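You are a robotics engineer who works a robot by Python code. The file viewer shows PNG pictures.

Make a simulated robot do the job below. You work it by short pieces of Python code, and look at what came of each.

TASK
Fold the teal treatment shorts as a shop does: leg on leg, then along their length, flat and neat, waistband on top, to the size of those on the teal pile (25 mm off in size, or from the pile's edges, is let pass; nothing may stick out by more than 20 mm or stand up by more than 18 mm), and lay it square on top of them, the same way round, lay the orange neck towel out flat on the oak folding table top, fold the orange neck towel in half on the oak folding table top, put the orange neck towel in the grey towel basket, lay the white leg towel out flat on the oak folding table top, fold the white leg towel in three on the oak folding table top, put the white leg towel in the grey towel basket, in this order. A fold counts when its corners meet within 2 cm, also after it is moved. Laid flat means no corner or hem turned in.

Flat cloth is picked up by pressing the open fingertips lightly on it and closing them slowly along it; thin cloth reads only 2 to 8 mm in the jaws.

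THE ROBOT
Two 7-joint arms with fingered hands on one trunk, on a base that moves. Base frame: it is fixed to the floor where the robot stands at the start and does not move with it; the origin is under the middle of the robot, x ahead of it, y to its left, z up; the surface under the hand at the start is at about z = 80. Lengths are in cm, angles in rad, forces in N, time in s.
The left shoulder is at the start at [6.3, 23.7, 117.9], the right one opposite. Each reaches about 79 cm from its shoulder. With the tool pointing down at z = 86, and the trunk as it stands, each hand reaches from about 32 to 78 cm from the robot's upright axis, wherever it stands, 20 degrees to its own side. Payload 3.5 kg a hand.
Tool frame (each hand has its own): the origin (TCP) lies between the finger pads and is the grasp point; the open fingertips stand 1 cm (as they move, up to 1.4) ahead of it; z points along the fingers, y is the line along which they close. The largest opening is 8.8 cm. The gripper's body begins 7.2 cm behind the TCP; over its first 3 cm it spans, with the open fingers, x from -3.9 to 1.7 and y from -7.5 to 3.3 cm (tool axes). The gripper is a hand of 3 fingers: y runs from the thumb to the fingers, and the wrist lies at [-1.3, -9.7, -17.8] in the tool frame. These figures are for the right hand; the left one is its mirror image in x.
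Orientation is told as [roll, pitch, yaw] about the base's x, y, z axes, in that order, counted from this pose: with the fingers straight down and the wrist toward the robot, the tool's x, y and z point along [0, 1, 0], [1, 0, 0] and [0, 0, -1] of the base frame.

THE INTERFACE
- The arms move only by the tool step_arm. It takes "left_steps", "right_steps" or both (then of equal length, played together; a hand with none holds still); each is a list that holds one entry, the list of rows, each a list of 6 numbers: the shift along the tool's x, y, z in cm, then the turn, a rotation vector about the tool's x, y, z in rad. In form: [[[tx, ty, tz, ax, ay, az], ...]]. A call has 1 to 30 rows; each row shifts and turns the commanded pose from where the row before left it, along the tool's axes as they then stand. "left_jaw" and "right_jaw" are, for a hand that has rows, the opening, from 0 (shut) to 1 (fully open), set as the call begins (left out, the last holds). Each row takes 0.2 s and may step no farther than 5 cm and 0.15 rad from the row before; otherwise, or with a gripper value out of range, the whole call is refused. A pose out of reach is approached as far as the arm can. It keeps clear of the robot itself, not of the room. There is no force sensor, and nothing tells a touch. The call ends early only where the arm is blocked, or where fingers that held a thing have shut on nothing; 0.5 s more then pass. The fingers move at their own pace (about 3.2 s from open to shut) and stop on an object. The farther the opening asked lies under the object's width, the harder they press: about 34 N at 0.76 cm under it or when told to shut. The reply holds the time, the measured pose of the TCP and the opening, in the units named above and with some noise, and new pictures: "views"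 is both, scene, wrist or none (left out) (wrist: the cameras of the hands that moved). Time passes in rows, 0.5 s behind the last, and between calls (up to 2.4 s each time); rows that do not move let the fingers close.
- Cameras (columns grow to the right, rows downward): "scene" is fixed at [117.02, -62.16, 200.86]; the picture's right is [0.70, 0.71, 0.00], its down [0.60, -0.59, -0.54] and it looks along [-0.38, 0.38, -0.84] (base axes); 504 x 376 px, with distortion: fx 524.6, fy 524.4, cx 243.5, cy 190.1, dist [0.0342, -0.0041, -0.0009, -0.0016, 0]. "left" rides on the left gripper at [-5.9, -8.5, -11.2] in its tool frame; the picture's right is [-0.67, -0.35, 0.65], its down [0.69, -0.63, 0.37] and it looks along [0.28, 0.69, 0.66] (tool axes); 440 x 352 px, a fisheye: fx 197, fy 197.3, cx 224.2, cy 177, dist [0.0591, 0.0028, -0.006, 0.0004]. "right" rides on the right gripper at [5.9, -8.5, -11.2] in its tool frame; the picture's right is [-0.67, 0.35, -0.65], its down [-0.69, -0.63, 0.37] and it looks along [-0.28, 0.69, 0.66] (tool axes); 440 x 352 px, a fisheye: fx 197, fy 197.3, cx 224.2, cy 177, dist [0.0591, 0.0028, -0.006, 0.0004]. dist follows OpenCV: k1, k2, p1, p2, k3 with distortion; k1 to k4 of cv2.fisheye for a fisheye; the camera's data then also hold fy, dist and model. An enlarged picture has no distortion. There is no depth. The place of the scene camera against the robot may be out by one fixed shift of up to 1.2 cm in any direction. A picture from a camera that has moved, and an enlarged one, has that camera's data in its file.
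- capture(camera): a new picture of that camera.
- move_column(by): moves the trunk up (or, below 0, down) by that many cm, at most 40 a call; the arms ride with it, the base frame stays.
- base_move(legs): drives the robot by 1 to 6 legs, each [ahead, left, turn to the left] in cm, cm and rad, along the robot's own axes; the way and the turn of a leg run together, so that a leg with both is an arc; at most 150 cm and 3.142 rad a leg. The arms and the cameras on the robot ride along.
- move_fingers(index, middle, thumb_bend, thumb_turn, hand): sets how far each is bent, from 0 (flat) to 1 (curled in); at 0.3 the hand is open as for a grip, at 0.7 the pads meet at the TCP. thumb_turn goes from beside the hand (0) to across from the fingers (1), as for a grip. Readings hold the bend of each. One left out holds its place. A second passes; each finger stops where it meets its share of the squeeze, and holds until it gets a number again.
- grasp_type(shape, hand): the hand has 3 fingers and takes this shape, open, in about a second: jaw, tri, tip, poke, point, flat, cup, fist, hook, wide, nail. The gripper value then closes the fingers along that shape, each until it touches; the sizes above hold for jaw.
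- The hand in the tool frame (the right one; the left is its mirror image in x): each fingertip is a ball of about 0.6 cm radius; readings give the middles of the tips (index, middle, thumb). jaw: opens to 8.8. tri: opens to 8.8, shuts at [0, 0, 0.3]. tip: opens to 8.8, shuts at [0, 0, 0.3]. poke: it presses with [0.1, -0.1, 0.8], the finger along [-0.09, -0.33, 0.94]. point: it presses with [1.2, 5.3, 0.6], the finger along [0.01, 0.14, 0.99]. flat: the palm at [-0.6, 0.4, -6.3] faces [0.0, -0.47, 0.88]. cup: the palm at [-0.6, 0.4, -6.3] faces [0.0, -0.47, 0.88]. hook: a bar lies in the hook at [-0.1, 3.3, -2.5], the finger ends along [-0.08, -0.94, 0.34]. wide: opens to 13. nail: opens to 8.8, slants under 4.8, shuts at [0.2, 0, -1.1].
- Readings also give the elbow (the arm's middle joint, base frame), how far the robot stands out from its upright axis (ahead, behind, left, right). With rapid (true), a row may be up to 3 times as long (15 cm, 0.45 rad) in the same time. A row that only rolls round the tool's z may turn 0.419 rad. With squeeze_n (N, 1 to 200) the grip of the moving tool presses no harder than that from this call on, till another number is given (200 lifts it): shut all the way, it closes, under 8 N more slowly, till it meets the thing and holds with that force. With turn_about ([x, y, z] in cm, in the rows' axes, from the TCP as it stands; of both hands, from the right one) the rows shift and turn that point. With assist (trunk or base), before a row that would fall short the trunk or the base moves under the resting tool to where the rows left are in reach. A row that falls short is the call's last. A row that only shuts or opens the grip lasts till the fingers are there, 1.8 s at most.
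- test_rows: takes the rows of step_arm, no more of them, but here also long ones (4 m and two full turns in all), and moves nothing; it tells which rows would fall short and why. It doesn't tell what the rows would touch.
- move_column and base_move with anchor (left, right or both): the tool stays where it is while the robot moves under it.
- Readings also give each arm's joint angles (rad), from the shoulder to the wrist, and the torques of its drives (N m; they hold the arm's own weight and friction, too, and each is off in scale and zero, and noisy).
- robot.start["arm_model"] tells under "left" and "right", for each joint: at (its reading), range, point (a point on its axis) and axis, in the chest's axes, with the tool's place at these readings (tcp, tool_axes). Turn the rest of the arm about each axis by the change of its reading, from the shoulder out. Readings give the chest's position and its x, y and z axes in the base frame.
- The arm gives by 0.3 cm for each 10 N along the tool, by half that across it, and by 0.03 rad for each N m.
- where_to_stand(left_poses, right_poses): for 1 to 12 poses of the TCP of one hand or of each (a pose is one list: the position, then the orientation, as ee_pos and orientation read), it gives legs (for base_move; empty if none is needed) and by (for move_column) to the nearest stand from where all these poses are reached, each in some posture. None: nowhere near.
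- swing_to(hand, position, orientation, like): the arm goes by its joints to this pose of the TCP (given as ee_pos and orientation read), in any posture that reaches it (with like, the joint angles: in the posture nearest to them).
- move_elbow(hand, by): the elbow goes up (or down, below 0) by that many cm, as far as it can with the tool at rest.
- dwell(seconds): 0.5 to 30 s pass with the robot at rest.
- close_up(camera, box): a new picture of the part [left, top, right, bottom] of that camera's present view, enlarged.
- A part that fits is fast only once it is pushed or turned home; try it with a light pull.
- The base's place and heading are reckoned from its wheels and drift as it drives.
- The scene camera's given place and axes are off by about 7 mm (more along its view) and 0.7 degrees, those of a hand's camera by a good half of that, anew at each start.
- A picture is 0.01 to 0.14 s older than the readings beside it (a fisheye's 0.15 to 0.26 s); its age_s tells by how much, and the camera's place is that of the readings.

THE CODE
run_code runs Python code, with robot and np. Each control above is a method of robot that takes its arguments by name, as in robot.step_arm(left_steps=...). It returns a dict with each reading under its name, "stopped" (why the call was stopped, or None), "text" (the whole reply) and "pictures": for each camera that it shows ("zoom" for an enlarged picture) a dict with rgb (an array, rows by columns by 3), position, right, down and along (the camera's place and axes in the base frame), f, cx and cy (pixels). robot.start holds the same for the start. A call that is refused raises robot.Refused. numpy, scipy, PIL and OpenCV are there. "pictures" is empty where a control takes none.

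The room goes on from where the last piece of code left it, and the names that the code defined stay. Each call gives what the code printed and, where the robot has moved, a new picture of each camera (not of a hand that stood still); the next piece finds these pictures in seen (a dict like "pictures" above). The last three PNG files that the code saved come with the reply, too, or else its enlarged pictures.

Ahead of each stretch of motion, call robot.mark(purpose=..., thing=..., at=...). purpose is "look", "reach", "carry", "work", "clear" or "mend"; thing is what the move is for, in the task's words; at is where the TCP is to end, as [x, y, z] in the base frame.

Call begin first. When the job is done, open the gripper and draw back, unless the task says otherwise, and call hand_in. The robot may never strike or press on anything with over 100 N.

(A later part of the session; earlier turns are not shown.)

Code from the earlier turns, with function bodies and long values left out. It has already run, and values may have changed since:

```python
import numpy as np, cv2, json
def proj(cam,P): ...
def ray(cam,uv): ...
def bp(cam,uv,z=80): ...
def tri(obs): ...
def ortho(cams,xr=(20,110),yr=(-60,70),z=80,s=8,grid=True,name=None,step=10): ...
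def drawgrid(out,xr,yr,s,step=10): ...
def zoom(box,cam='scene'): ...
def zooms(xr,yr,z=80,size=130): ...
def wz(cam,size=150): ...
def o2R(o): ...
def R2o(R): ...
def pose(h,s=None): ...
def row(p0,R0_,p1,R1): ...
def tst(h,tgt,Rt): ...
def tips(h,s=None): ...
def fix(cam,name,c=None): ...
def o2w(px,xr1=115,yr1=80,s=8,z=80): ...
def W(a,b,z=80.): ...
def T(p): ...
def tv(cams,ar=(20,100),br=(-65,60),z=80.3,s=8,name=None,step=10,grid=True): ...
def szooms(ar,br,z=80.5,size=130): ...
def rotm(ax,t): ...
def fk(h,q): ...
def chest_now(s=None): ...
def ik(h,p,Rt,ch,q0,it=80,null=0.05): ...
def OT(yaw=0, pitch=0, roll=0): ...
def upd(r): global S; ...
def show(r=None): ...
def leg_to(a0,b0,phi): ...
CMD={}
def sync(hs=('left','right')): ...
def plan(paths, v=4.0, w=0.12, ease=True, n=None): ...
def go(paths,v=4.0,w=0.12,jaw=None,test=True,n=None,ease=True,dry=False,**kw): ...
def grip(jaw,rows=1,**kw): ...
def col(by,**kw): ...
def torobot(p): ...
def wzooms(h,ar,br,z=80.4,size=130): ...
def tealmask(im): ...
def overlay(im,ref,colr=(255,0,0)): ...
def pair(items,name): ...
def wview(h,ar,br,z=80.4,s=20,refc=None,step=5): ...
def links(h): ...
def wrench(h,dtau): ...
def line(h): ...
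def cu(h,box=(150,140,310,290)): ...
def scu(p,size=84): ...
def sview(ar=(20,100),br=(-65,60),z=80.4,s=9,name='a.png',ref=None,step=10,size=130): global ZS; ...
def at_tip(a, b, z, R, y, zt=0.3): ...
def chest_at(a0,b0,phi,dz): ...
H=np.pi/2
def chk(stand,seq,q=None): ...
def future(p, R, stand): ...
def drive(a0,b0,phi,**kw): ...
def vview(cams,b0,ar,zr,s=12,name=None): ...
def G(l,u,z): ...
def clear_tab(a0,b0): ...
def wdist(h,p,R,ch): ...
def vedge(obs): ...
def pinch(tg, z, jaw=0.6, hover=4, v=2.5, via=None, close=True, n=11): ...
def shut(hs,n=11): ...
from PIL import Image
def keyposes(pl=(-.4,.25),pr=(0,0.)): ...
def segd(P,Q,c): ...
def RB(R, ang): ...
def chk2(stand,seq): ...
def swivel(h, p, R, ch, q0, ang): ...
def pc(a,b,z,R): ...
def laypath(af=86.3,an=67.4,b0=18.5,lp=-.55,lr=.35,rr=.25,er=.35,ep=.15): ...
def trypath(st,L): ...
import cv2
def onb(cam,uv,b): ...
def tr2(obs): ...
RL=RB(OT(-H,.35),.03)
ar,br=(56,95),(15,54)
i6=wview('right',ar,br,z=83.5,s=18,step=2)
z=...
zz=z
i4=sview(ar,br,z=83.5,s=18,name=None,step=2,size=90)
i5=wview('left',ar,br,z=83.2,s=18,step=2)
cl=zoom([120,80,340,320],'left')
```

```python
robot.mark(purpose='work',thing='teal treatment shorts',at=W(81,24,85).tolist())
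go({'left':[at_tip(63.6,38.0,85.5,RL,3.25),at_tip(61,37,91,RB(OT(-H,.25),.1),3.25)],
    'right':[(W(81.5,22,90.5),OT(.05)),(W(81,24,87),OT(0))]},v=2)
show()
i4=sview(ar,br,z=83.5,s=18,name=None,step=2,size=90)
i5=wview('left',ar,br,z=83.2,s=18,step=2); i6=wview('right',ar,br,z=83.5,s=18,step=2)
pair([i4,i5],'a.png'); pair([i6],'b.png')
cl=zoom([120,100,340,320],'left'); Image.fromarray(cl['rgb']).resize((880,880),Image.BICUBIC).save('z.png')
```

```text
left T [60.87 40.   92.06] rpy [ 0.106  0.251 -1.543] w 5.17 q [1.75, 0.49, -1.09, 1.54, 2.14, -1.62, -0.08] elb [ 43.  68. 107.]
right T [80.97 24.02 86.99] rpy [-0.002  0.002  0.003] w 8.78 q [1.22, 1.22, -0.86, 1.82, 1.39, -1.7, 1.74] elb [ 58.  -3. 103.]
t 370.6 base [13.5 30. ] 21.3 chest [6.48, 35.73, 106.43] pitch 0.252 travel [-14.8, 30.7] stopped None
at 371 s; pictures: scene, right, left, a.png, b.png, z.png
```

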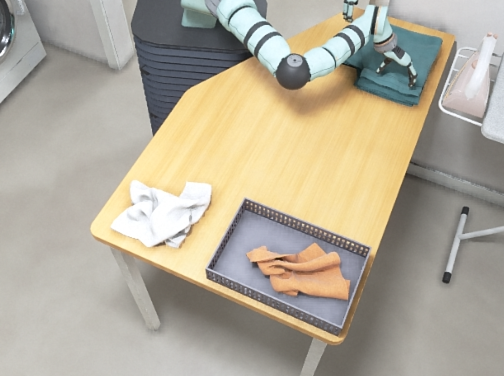

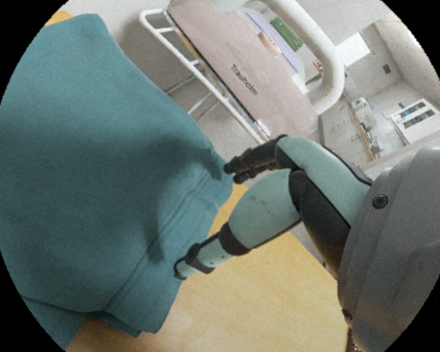

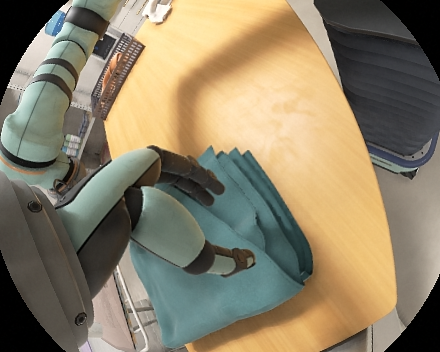

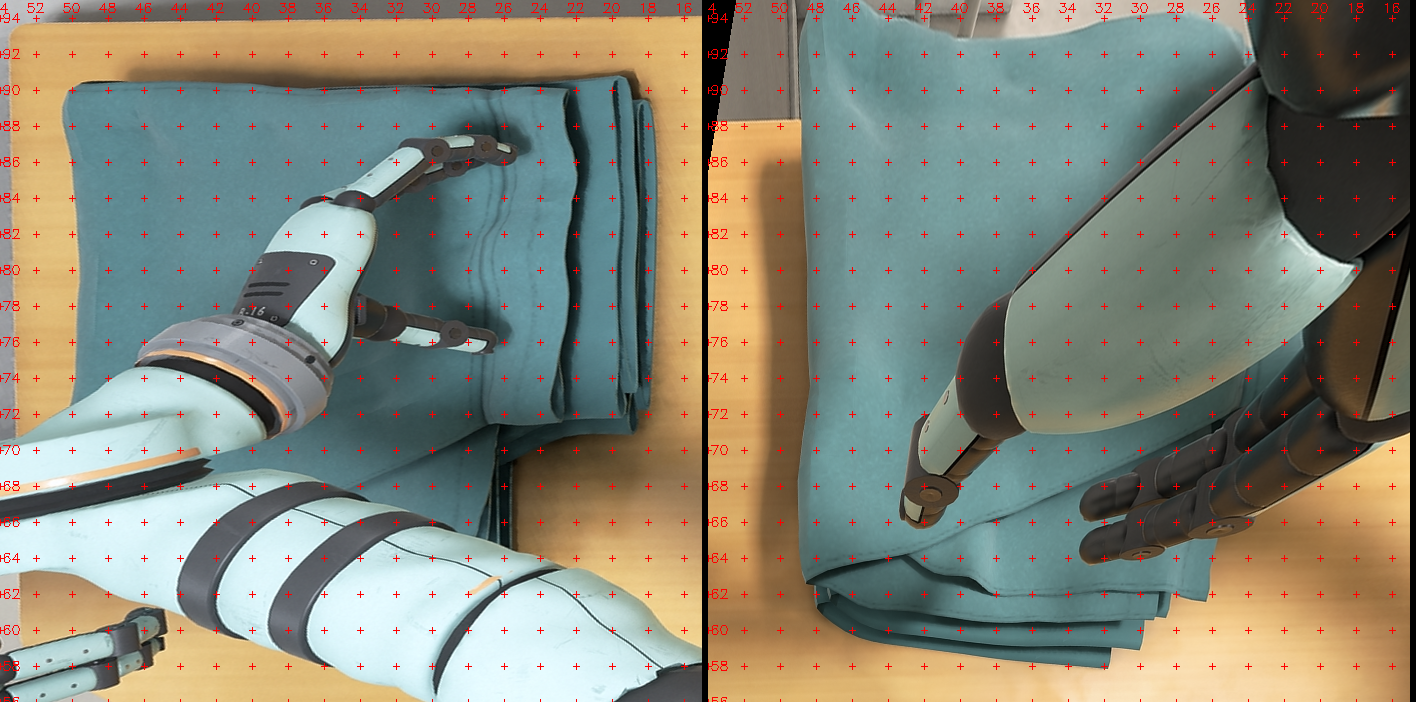

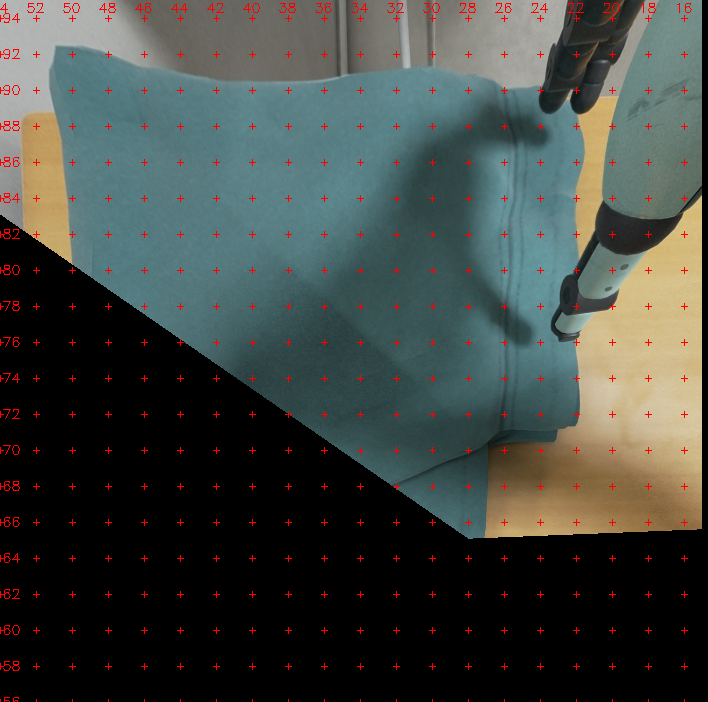

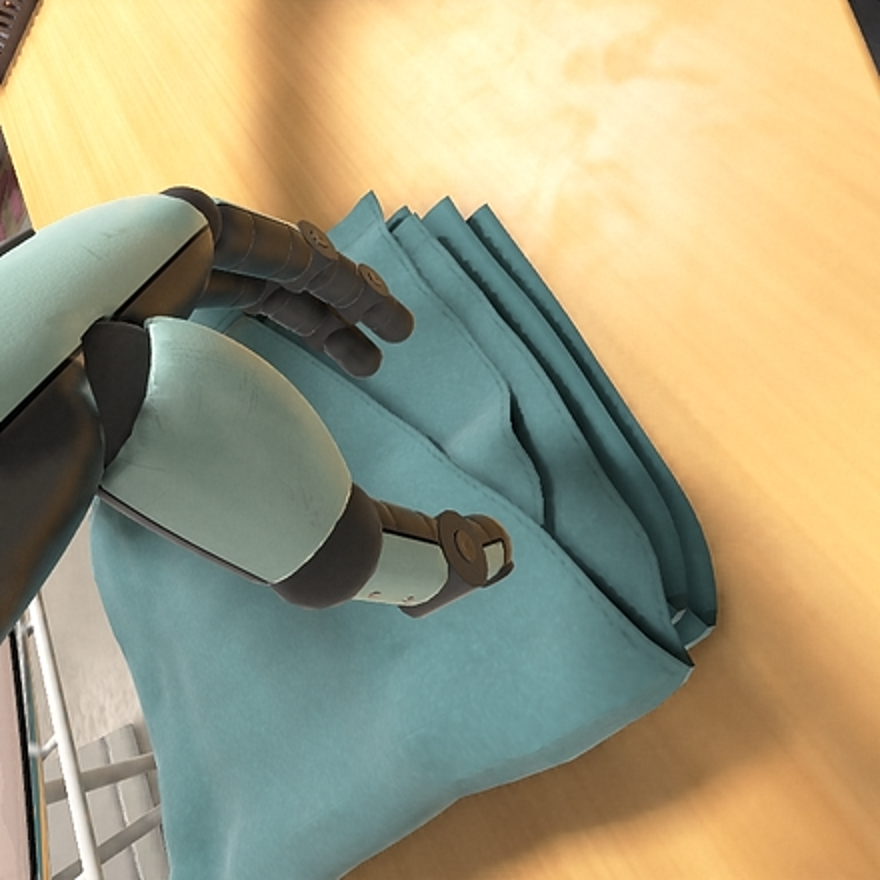

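```python
robot.mark(purpose='work',thing='teal treatment shorts',at=W(83.6,47.3,84.5).tolist())
go({'left':[(W(55,41,95),RB(OT(-H+.2,.15),.1)),(W(50,42,96),RB(OT(-H+.5,.05),.1))],
    'right':[(W(82.5,36,89),OT(0)),(W(83.6,47.3,87.3),OT(0))]},v=3)
for z in(85.6,85.0,84.6,84.2,83.9,83.6):
    go({'right':[(W(83.6,47.3,z),OT(0))]},v=1.0,test=False); print(line('right'))
    if pose('right')[0][2]-CMD['right'][0][2]>.22: break
show()
pair([cu('right',(60,60,330,330)),cu('left',(100,130,300,330))],'b.png')
```

```text
r z 85.52 dz -0.08 a 83.61 b 47.31 tq [16.98, 4.43, 5.02, 1.53, -0.22, 0.0, 0.04] tipz [85.4  85.25 85.45]
r z 84.95 dz -0.05 a 83.61 b 47.36 tq [16.72, 5.39, 4.9, 1.48, -0.18, -0.08, 0.03] tipz [84.83 84.68 84.88]
r z 84.60 dz 0.00 a 83.63 b 47.34 tq [16.46, 5.34, 5.02, 1.3, -0.17, -0.04, -0.01] tipz [84.48 84.33 84.53]
r z 84.20 dz 0.00 a 83.66 b 47.36 tq [16.45, 4.25, 4.73, 1.13, -0.16, 0.01, 0.02] tipz [84.08 83.73 84.11]
r z 83.96 dz 0.06 a 83.60 b 47.37 tq [15.87, 4.47, 4.63, 1.17, -0.17, -0.03, -0.01] tipz [83.84 83.63 83.95]
r z 83.67 dz 0.07 a 83.68 b 47.34 tq [15.5, 4.5, 4.29, 0.76, -0.16, -0.08, -0.01] tipz [83.55 83.34 83.66]
left T [49.92 42.08 95.94] rpy [ 0.089  0.    -1.072] w 5.17 q [1.69, 0.88, -1.02, 2.23, 1.85, -1.34, 0.68] elb [ 36.  77. 109.]
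right T [83.68 47.34 83.67] rpy [-0.002  0.     0.001] w 8.17 q [1.55, 0.47, -1.02, 1.02, 1.18, -1.66, 1.72] elb [ 60.  20. 101.]
t 378.1 base [13.4 30. ] 21.3 chest [6.36, 35.85, 106.44] pitch 0.252 travel [-14.8, 30.7] stopped None
at 378 s; pictures: scene, right, left, b.png
```

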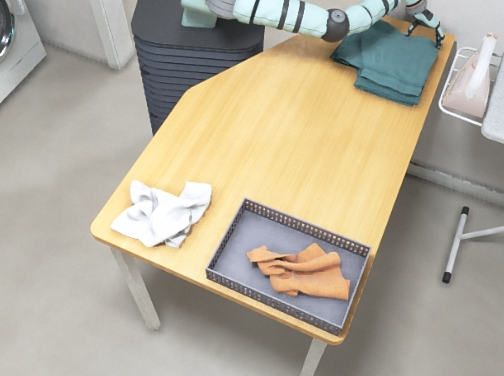

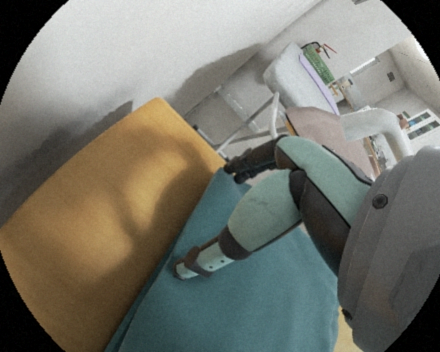

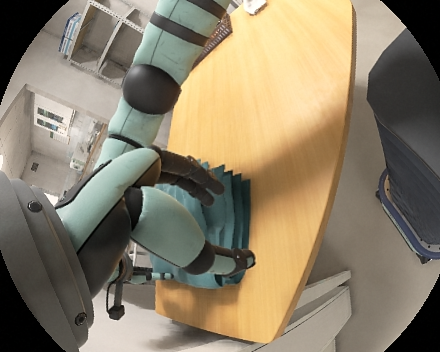

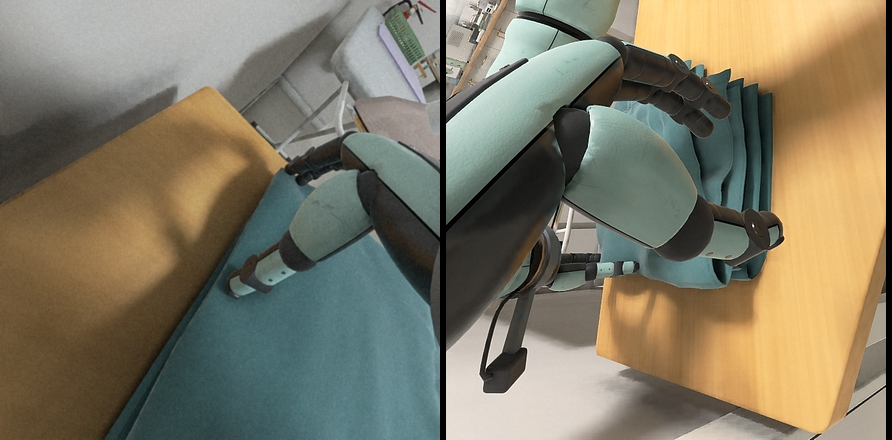

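```python
go({'right':[(W(83.6,47,86.5),OT(0)),(W(83.6,39,87.3),OT(0)),(W(83.6,31,86.3),OT(0)),(W(83.6,30.3,83.7),OT(0))]},v=2); print(line('right'))
robot.mark(purpose='clear',thing='teal treatment shorts',at=W(76,2,85).tolist())
go({'right':[(W(83.4,29.5,87.5),OT(0.02)),(W(80,18,89),OT(.6,-.25)),(W(74,2,85),OT(1.15,-.65))]},v=3)
show()
i4=sview(ar,br,z=83.5,s=18,name=None,step=2,size=90)
i6=vview(wzooms('right',ar,br,83),34,(55,97),(78,90),s=26)
pair([i4],'a.png'); pair([i6],'b.png')
```

```text
r z 83.99 dz 0.29 a 83.52 b 30.32 tq [9.8, 5.7, 3.74, 0.0, 0.15, -0.14, -0.13] tipz [83.87 83.66 83.9 ]
left T [50.02 41.93 95.89] rpy [ 0.089  0.002 -1.072] w 5.17 q [1.69, 0.88, -1.03, 2.23, 1.85, -1.32, 0.66] elb [ 36.  77. 109.]
right T [74.04  1.99 84.98] rpy [-0.003 -0.654  1.15 ] w 8.17 q [-0.04, 1.11, 0.42, 1.48, 2.72, -1.28, -1.01] elb [ 38. -16.  93.]
t 385.7 base [13.4 30. ] 21.3 chest [6.37, 35.59, 106.56] pitch 0.249 travel [-14.8, 30.7] stopped None
at 386 s; pictures: scene, right, a.png, b.png
```

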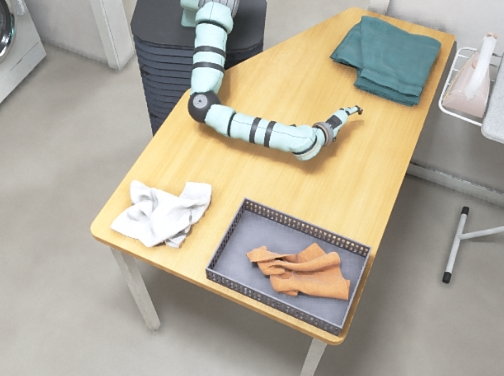

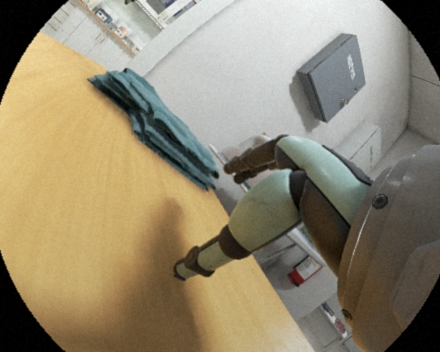

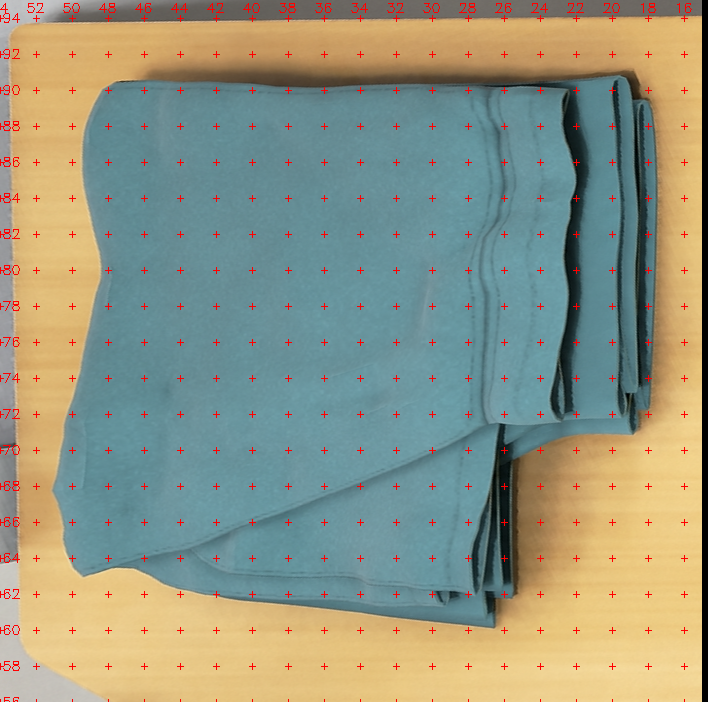

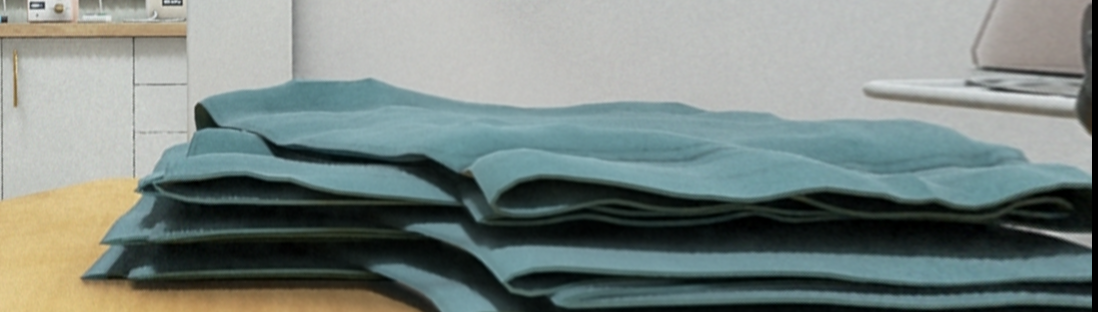

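```python
def side(cams,b0,ar,zr,s=26):
    A,Z=np.meshgrid(np.arange(ar[0],ar[1],1/s),np.arange(zr[1],zr[0],-1/s)); e=lambda a,b,z:W(a,b,z)
    o=W(0,b0,0); ea=W(1,b0,0)-o; P=o+A[...,None]*ea+Z[...,None]*np.array([0,0,1.])
    out=np.zeros(A.shape+(3,),np.uint8)
    for cm in cams:
        uv=np.array(proj(cm,P.reshape(-1,3))).reshape(A.shape+(2,)).astype(np.float32); hh,ww=cm['rgb'].shape[:2]
        ok=(uv[...,0]>0)&(uv[...,0]<ww-1)&(uv[...,1]>0)&(uv[...,1]<hh-1)
        im=cv2.remap(np.ascontiguousarray(cm['rgb']),uv[...,0],uv[...,1],cv2.INTER_CUBIC); out[ok]=im[ok]
    for z in range(int(zr[0])+1,int(zr[1])):
        y=int((zr[1]-z)*s); out[y,::8]=(255,0,0); out[y,1::8]=(255,0,0); cv2.putText(out,str(z),(2,y-2),0,.4,(255,0,0),1)
    for a in range(int(ar[0])//5*5+5,int(ar[1]),5): cv2.putText(out,str(a),(int((a-ar[0])*s)-8,12),0,.4,(255,0,0),1)
    return out
cs=[zoom([75,55,165,145],'right'),zoom([140,110,230,200],'right')]
print(T(cs[0]['position']))
im=np.vstack([side(cs,48,(54,100),(78,89)),side(cs,22.3,(54,100),(78,89))]); Image.fromarray(im).save('b.png')
```

```text
[62.99346793 -7.98749007 88.61      ]
at 388 s; pictures: b.png
```

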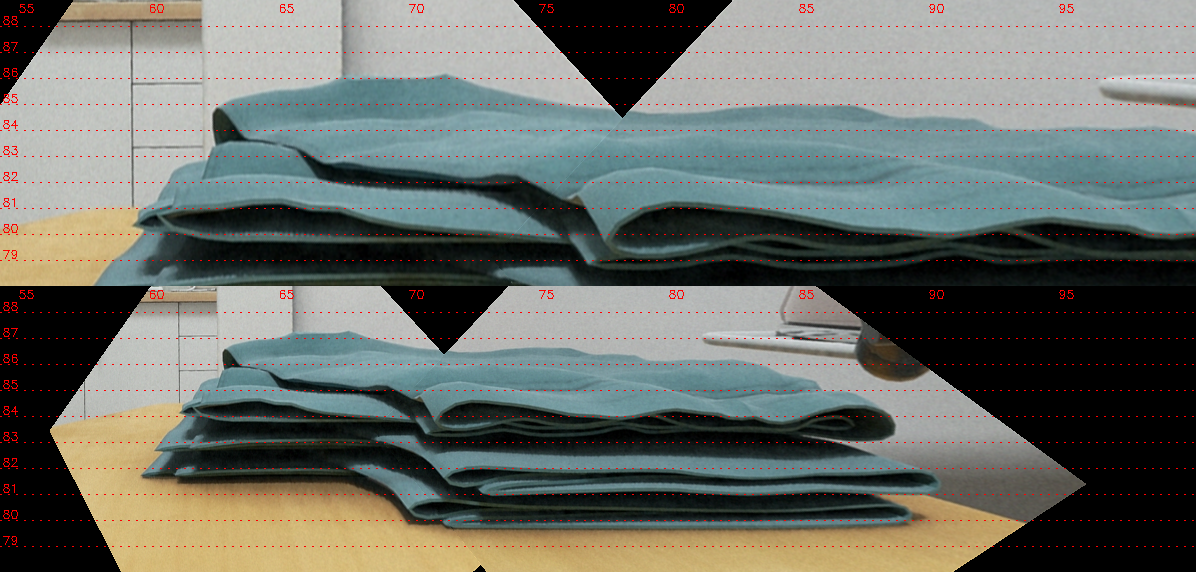

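```python
robot.mark(purpose='work',thing='teal treatment shorts',at=W(69,47.2,83.7).tolist())
go({'left':[(W(62,45.5,92),OT(-.4)),(W(69,47.2,87.5),OT(0)),(W(69,47.2,83.6),OT(0))]},v=2.5); print(line('left'),segd(*links('left')[[3,5]],(62.4,61.5)))
robot.mark(purpose='clear',thing='teal treatment shorts',at=W(55,36,96).tolist())
go({'left':[(W(68.7,47,88),OT(0)),(W(56,36,96),OT(-.35))]},v=3)
show()
cs=[zoom([75,55,165,145],'right'),zoom([140,110,230,200],'right')]
im=np.vstack([side(cs,48,(54,100),(78,89)),side(cs,22.3,(54,100),(78,89))]); Image.fromarray(im).save('b.png')
i4=sview(ar,br,z=84,s=18,name=None,step=2,size=90)
i5=wview('left',ar,br,z=84,s=18,step=2); pair([i4,i5],'a.png')
```

```text
l z 83.71 dz 0.11 a 69.03 b 47.16 tq [11.77, 2.12, 4.45, 0.53, -0.08, -0.01, 0.06] tipz [83.45 83.33 83.48] 10.88875708829227
left T [56.02 36.   95.95] rpy [ 0.004  0.    -0.348] w 5.28 q [1.92, 0.6, -1.22, 2.03, 1.63, -1.58, 1.67] elb [ 42.  69. 113.]
right T [74.04  2.01 84.98] rpy [-0.003 -0.654  1.15 ] w 8.17 q [-0.04, 1.11, 0.42, 1.49, 2.71, -1.27, -1.01] elb [ 38. -16.  93.]
t 393.6 base [13.4 30. ] 21.3 chest [6.4, 35.57, 106.56] pitch 0.25 travel [-14.8, 30.7] stopped None
at 394 s; pictures: scene, left, b.png, a.png
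```

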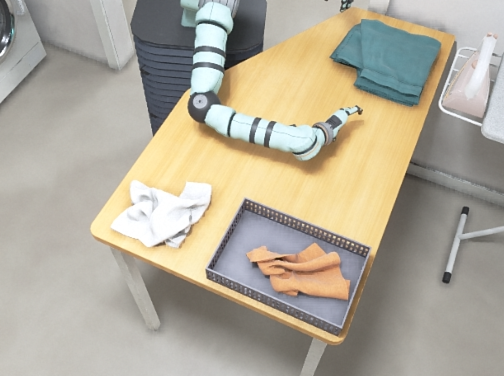

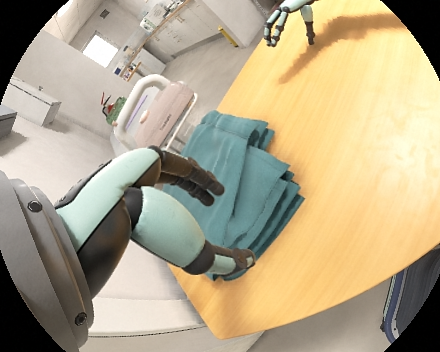

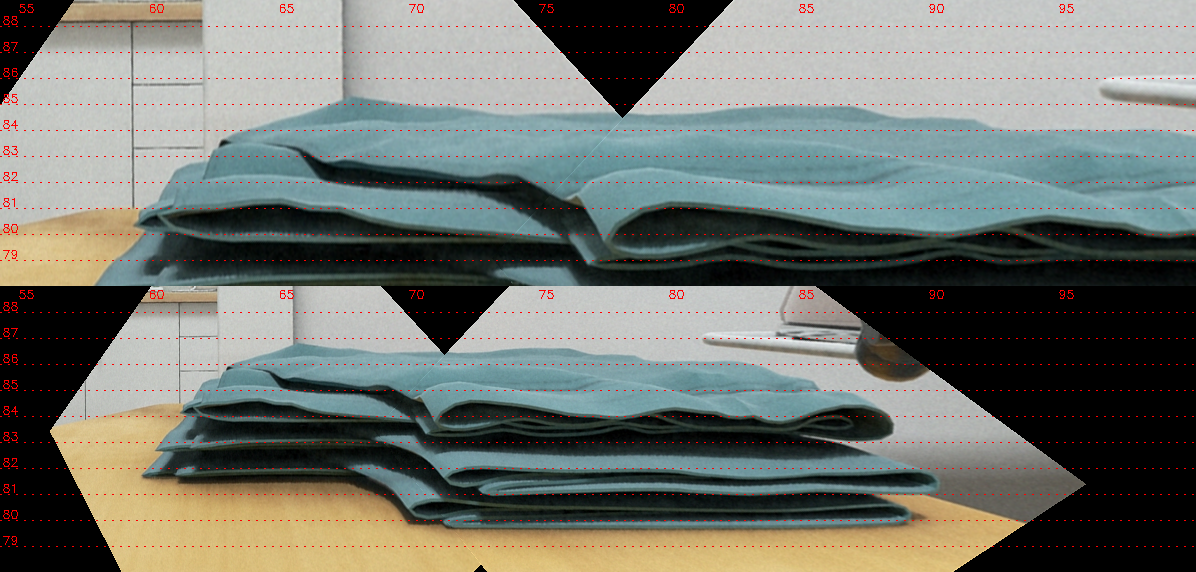

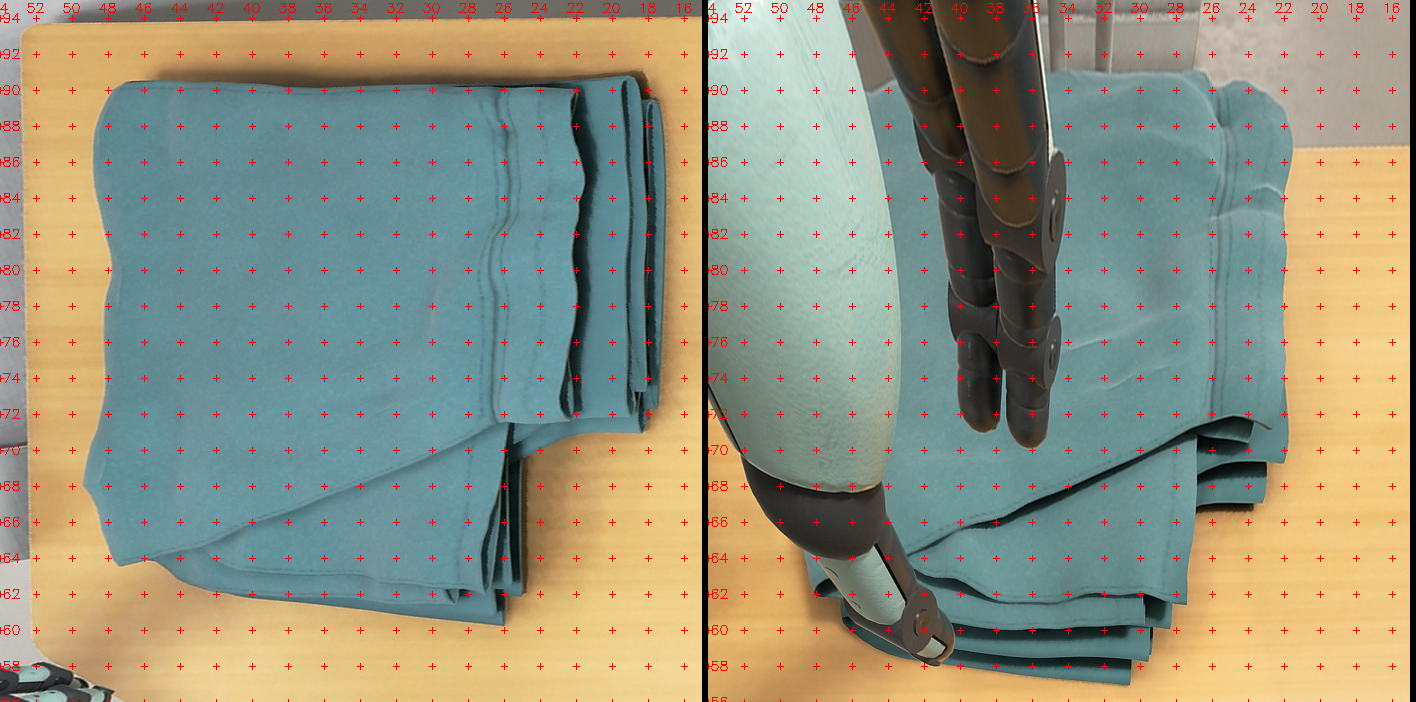

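```python
c1=zoom([325,50,355,72]); c2=zoom([270,145,320,205],'left'); c3=zoom([80,62,112,94],'right')
def big(c,k=2): return cv2.resize(np.ascontiguousarray(c['rgb']),None,fx=k,fy=k,interpolation=cv2.INTER_CUBIC)
Image.fromarray(big(c1)).save('z.png'); Image.fromarray(big(c2)).save('a.png'); Image.fromarray(big(c3)).save('b.png')
```

```text
at 396 s; pictures: z.png, a.png, b.png
```

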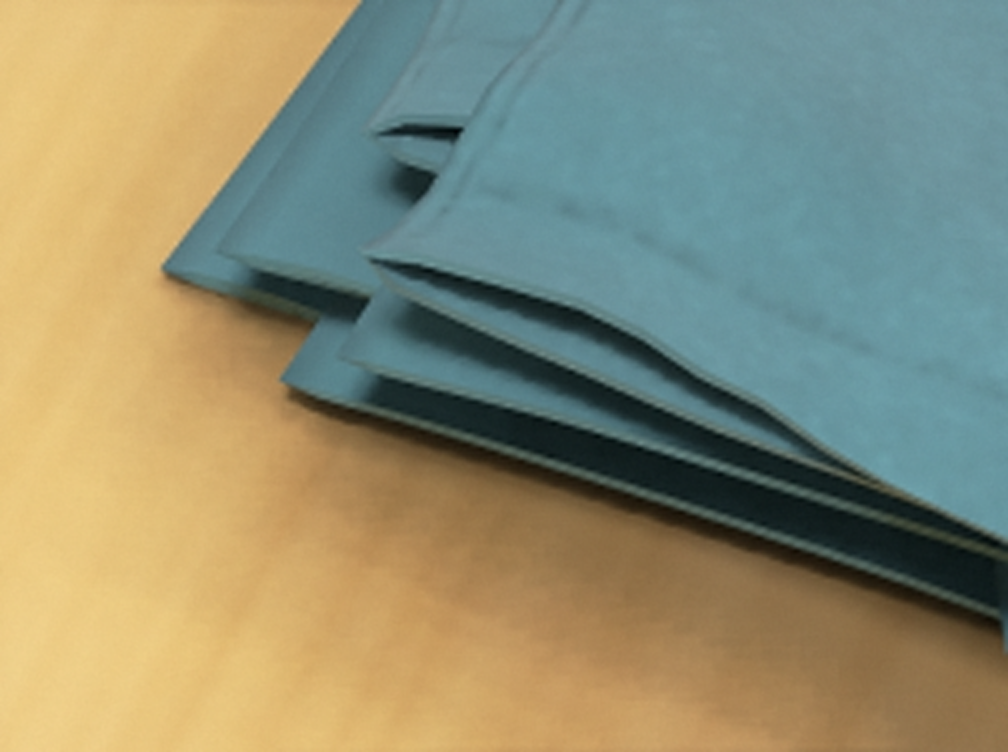

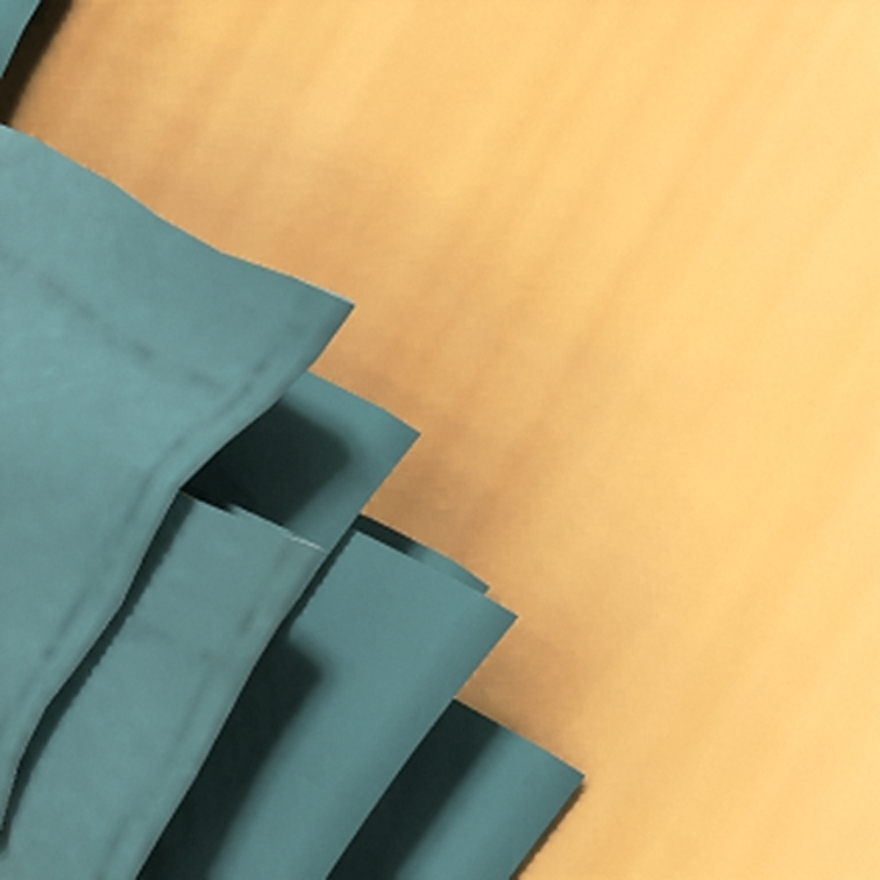

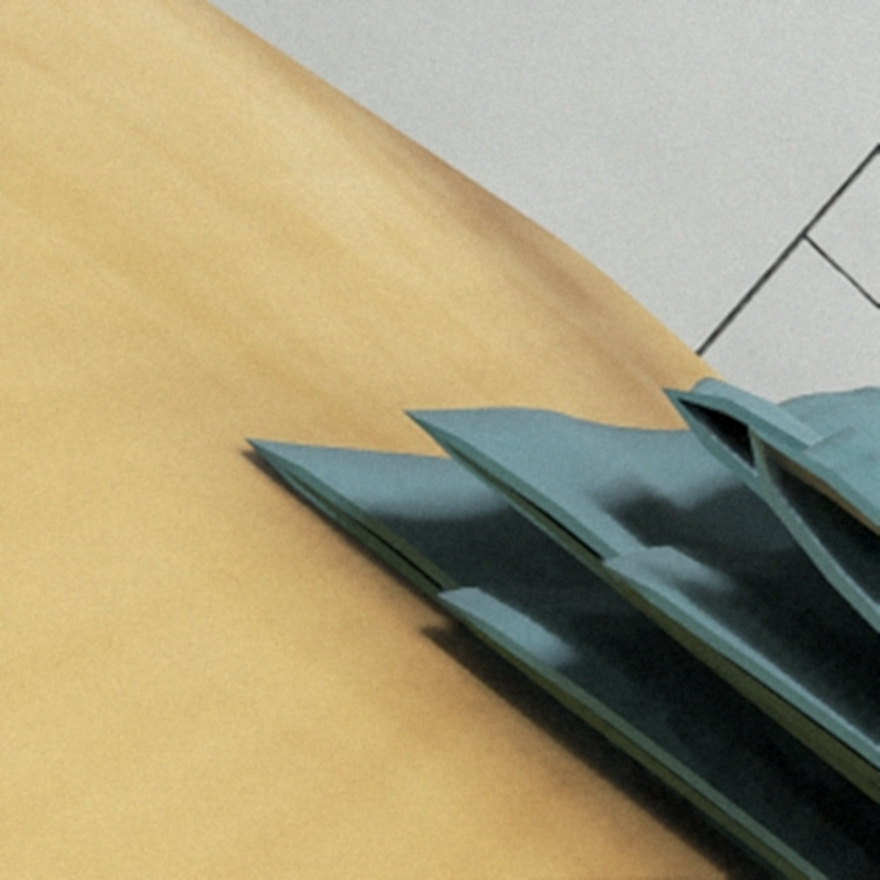

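```python
h2=lambda u,v:(u/2,v/2)
U=tr2([(c1,h2(362,254)),(c2,h2(354,305)),(c3,h2(750,425))]); L_=tr2([(c1,h2(366,132)),(c2,h2(325,550)),(c3,h2(664,388))])
print('upper',U,'lower',L_,np.linalg.norm(U[0]-L_[0]))
print('pile top upper',tr2([(c1,h2(338,358)),(c2,h2(420,434)),(c3,h2(603,562))]))
print('pile top lower',tr2([(c1,h2(216,250)),(c2,h2(517,616)),(c3,h2(404,411))]))
print('pile bot lower',tr2([(c1,h2(163,268)),(c2,h2(585,776)),(c3,h2(247,439))]))
```

```text
upper (array([61.3, 28.1, 83.8]), (array([0.11, 0.38, 0.28]),)) lower (array([60.5, 30.4, 83.1]), (array([0.08, 0.36, 0.3 ]),)) 2.5337718918639824
pile top upper (array([61.1, 28.6, 81.7]), (array([0.11, 0.38, 0.28]),))
pile top lower (array([59.4, 29.9, 81.4]), (array([0.12, 0.38, 0.3 ]),))
pile bot lower (array([58.6, 30.9, 80. ]), (array([0.12, 0.37, 0.29]),))
at 396 s; pictures: none, as the robot has not moved
```

```python
robot.mark(purpose='work',thing='teal treatment shorts',at=W(60.5,34,84).tolist())
RL=OT(-.15,.3)
go({'left':[at_tip(62.8,32.3,87.5,RL,3.25),at_tip(63.2,32,83.6,RL,3.25)]},v=2.5)
go({'left':[at_tip(63.2,32,82.85,RL,3.25)]},v=.6,test=False); print(line('left'))
go({'left':[at_tip(63.0,34.0,82.85,RL,3.25)]},v=.5,test=False); print(line('left'))
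c1=zoom([325,50,355,72]); c3=zoom([86,62,118,94],'right')
Image.fromarray(big(c1)).save('z.png'); Image.fromarray(big(c3)).save('b.png')
```

```text
l z 84.15 dz 0.05 a 60.28 b 32.32 tq [11.82, 2.99, 4.79, 0.49, -0.15, -0.08, 0.11] tipz [82.92 82.95 84.92]
l z 84.15 dz 0.05 a 60.12 b 34.32 tq [11.78, 4.36, 5.03, -0.34, -0.16, -0.47, 0.07] tipz [82.83 82.88 84.92]
at 400 s; pictures: scene, left, z.png, b.png
```

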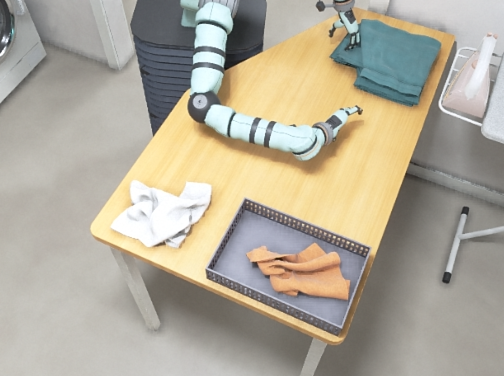

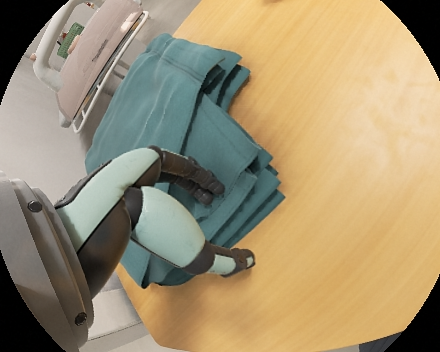

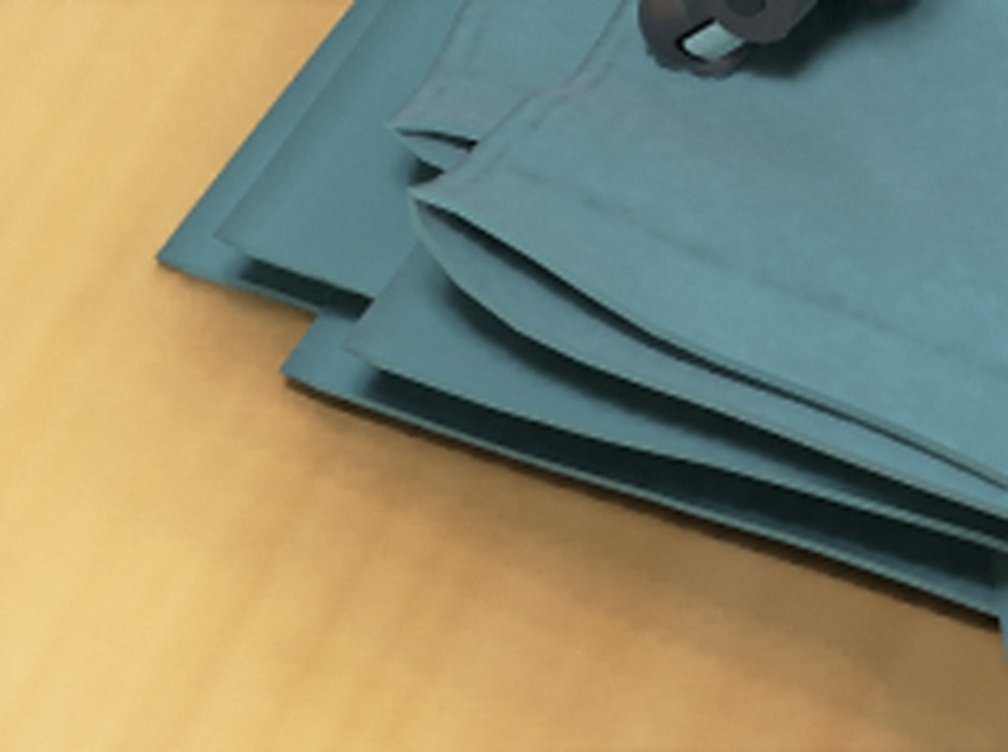

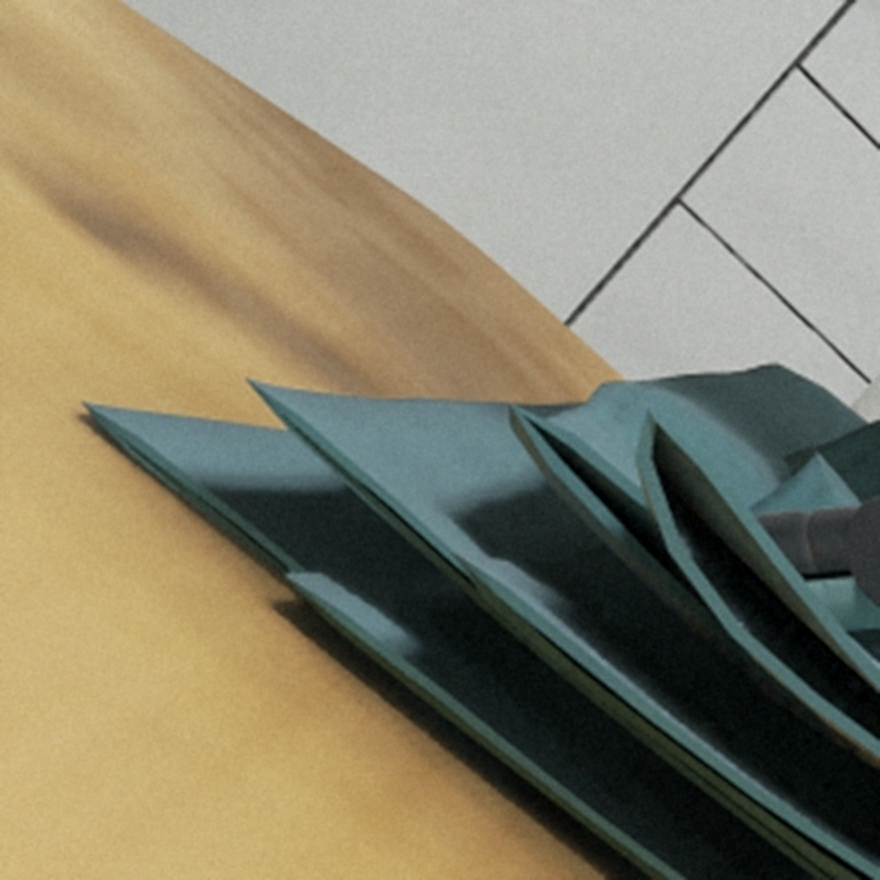

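```python
robot.mark(purpose='clear',thing='teal treatment shorts',at=W(52,30,96).tolist())
go({'left':[at_tip(63.0,34.1,86,RL,3.25),(W(53,32,96),OT(-.3,.05))]},v=3)
c1=zoom([325,50,355,72]); c3=zoom([86,62,118,94],'right')
pair([big(c1)[:752,:752],big(c3)[:752,:880]],'z.png')
cs=[zoom([75,55,165,145],'right'),zoom([140,110,230,200],'right')]
im=np.vstack([side(cs,48,(54,100),(78,89)),side(cs,36,(54,100),(78,89))]); Image.fromarray(im).save('b.png')
i4=sview(ar,br,z=84,s=18,name=None,step=2,size=90)
i5=wview('left',ar,br,z=84,s=18,step=2); pair([i4,i5],'a.png')
```

```text
at 403 s; pictures: scene, left, z.png, b.png, a.png
```

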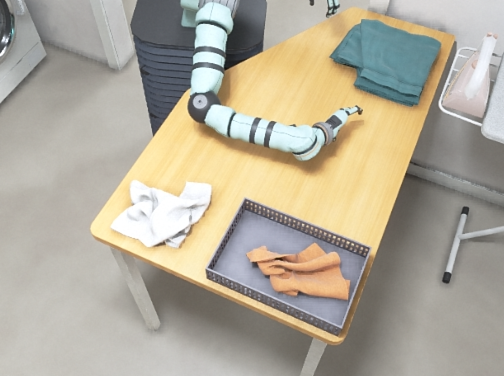

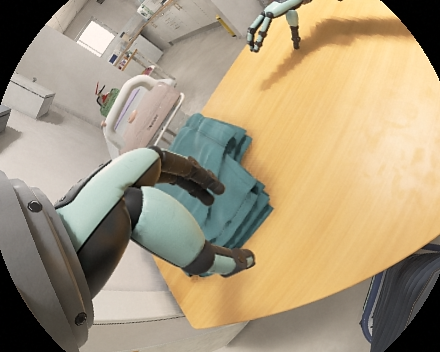

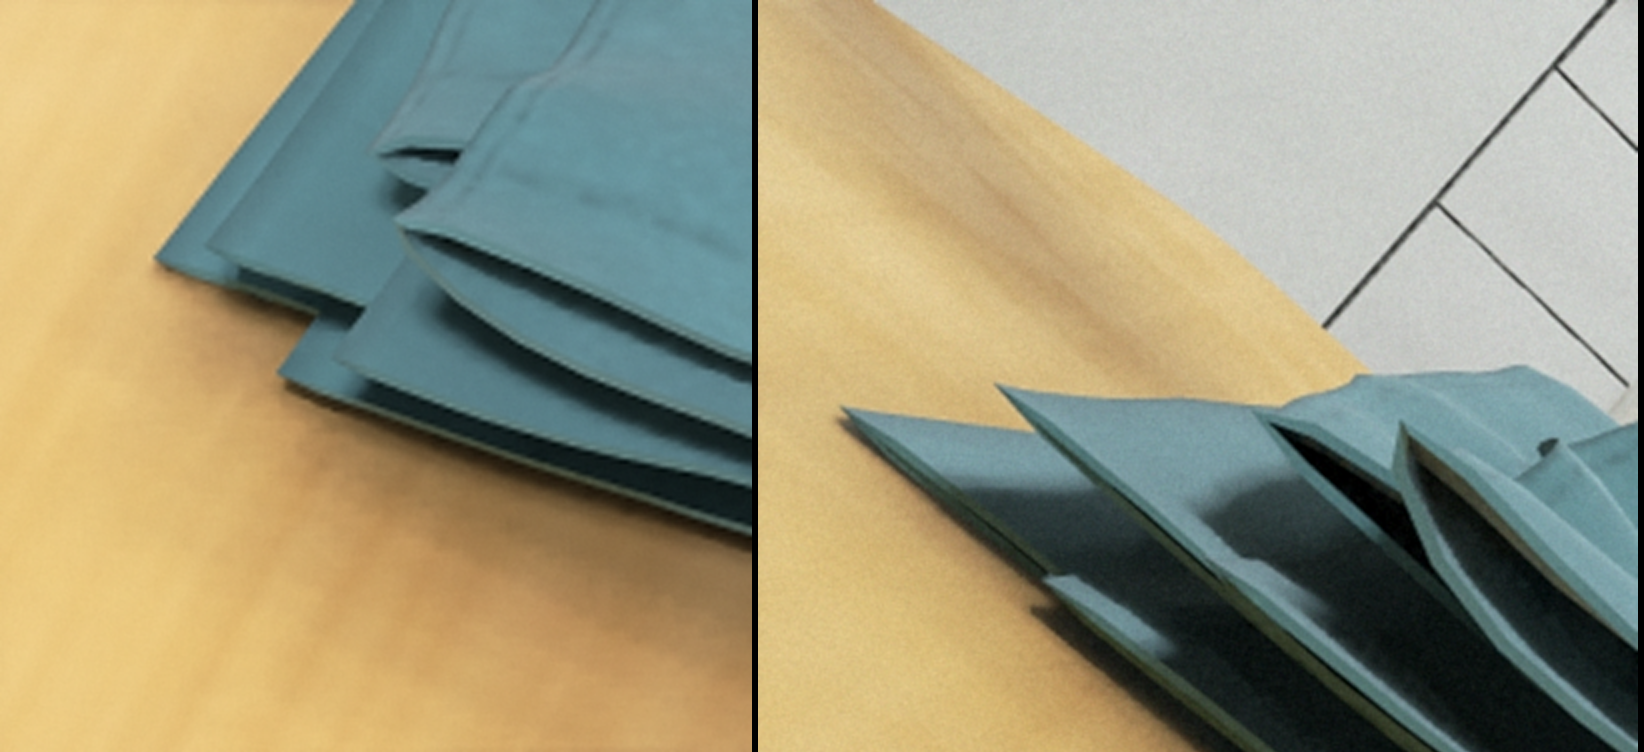

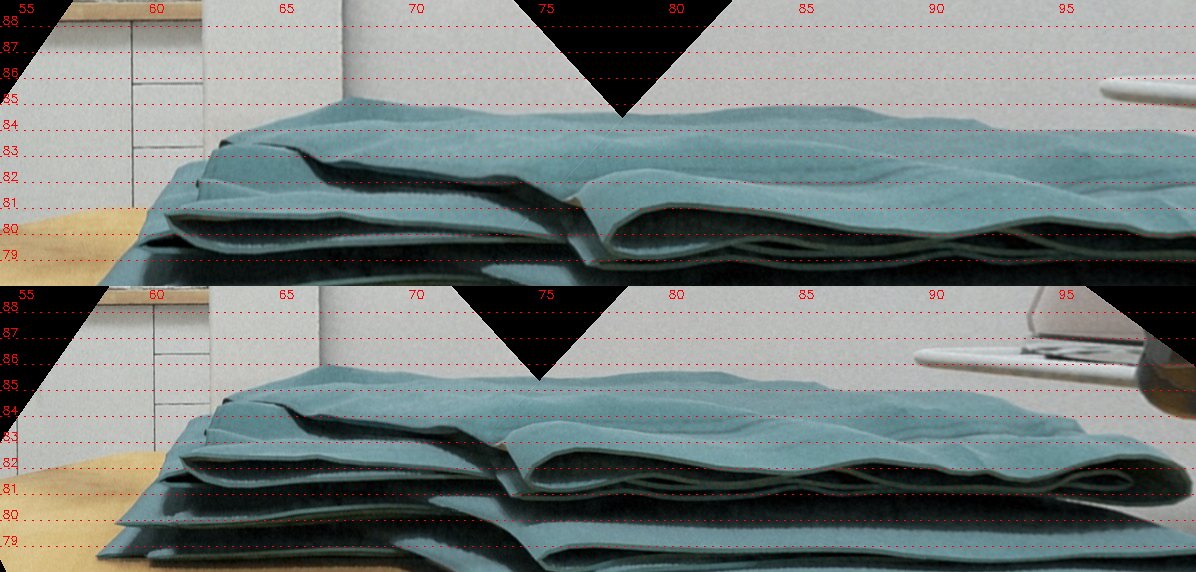

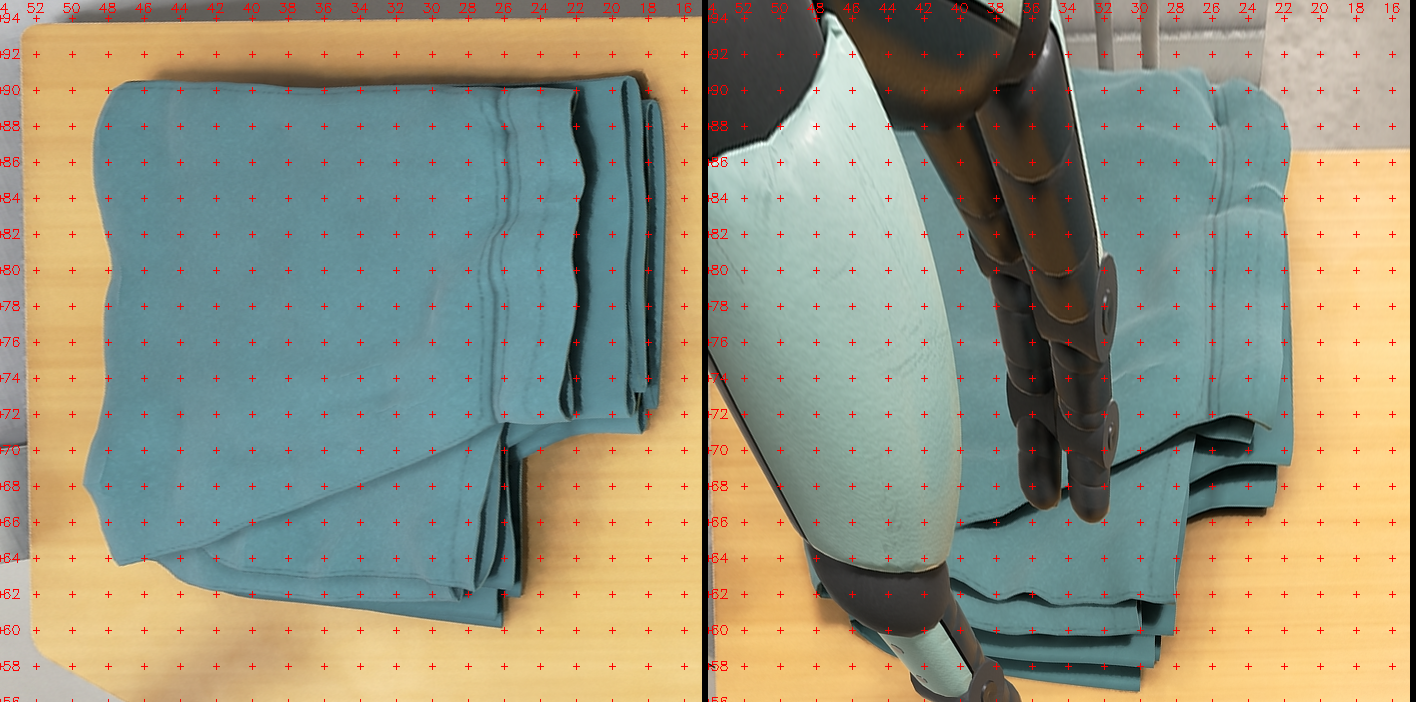

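```python
U=tr2([(c1,h2(393,216)),(c3,h2(644,424))]); L_=tr2([(c1,h2(371,151)),(c3,h2(495,412))])
print('upper',U,'lower',L_,np.linalg.norm(U[0]-L_[0]))
c=zoom([235,232,360,312]); Image.fromarray(big(c,2.5)).save('z.png')
sview((58,96),(-58,-26),z=81.5,s=24,step=2,size=84)
c=zoom([105,172,220,255]); Image.fromarray(big(c,2.5)).save('b.png')
```

```text
upper (array([61.2, 29. , 83.4]), (array([0.02, 0.02]),)) lower (array([60.4, 31.1, 82.2]), (array([0.03, 0.03]),)) 2.5475478405714034
at 407 s; pictures: z.png, a.png, b.png
```

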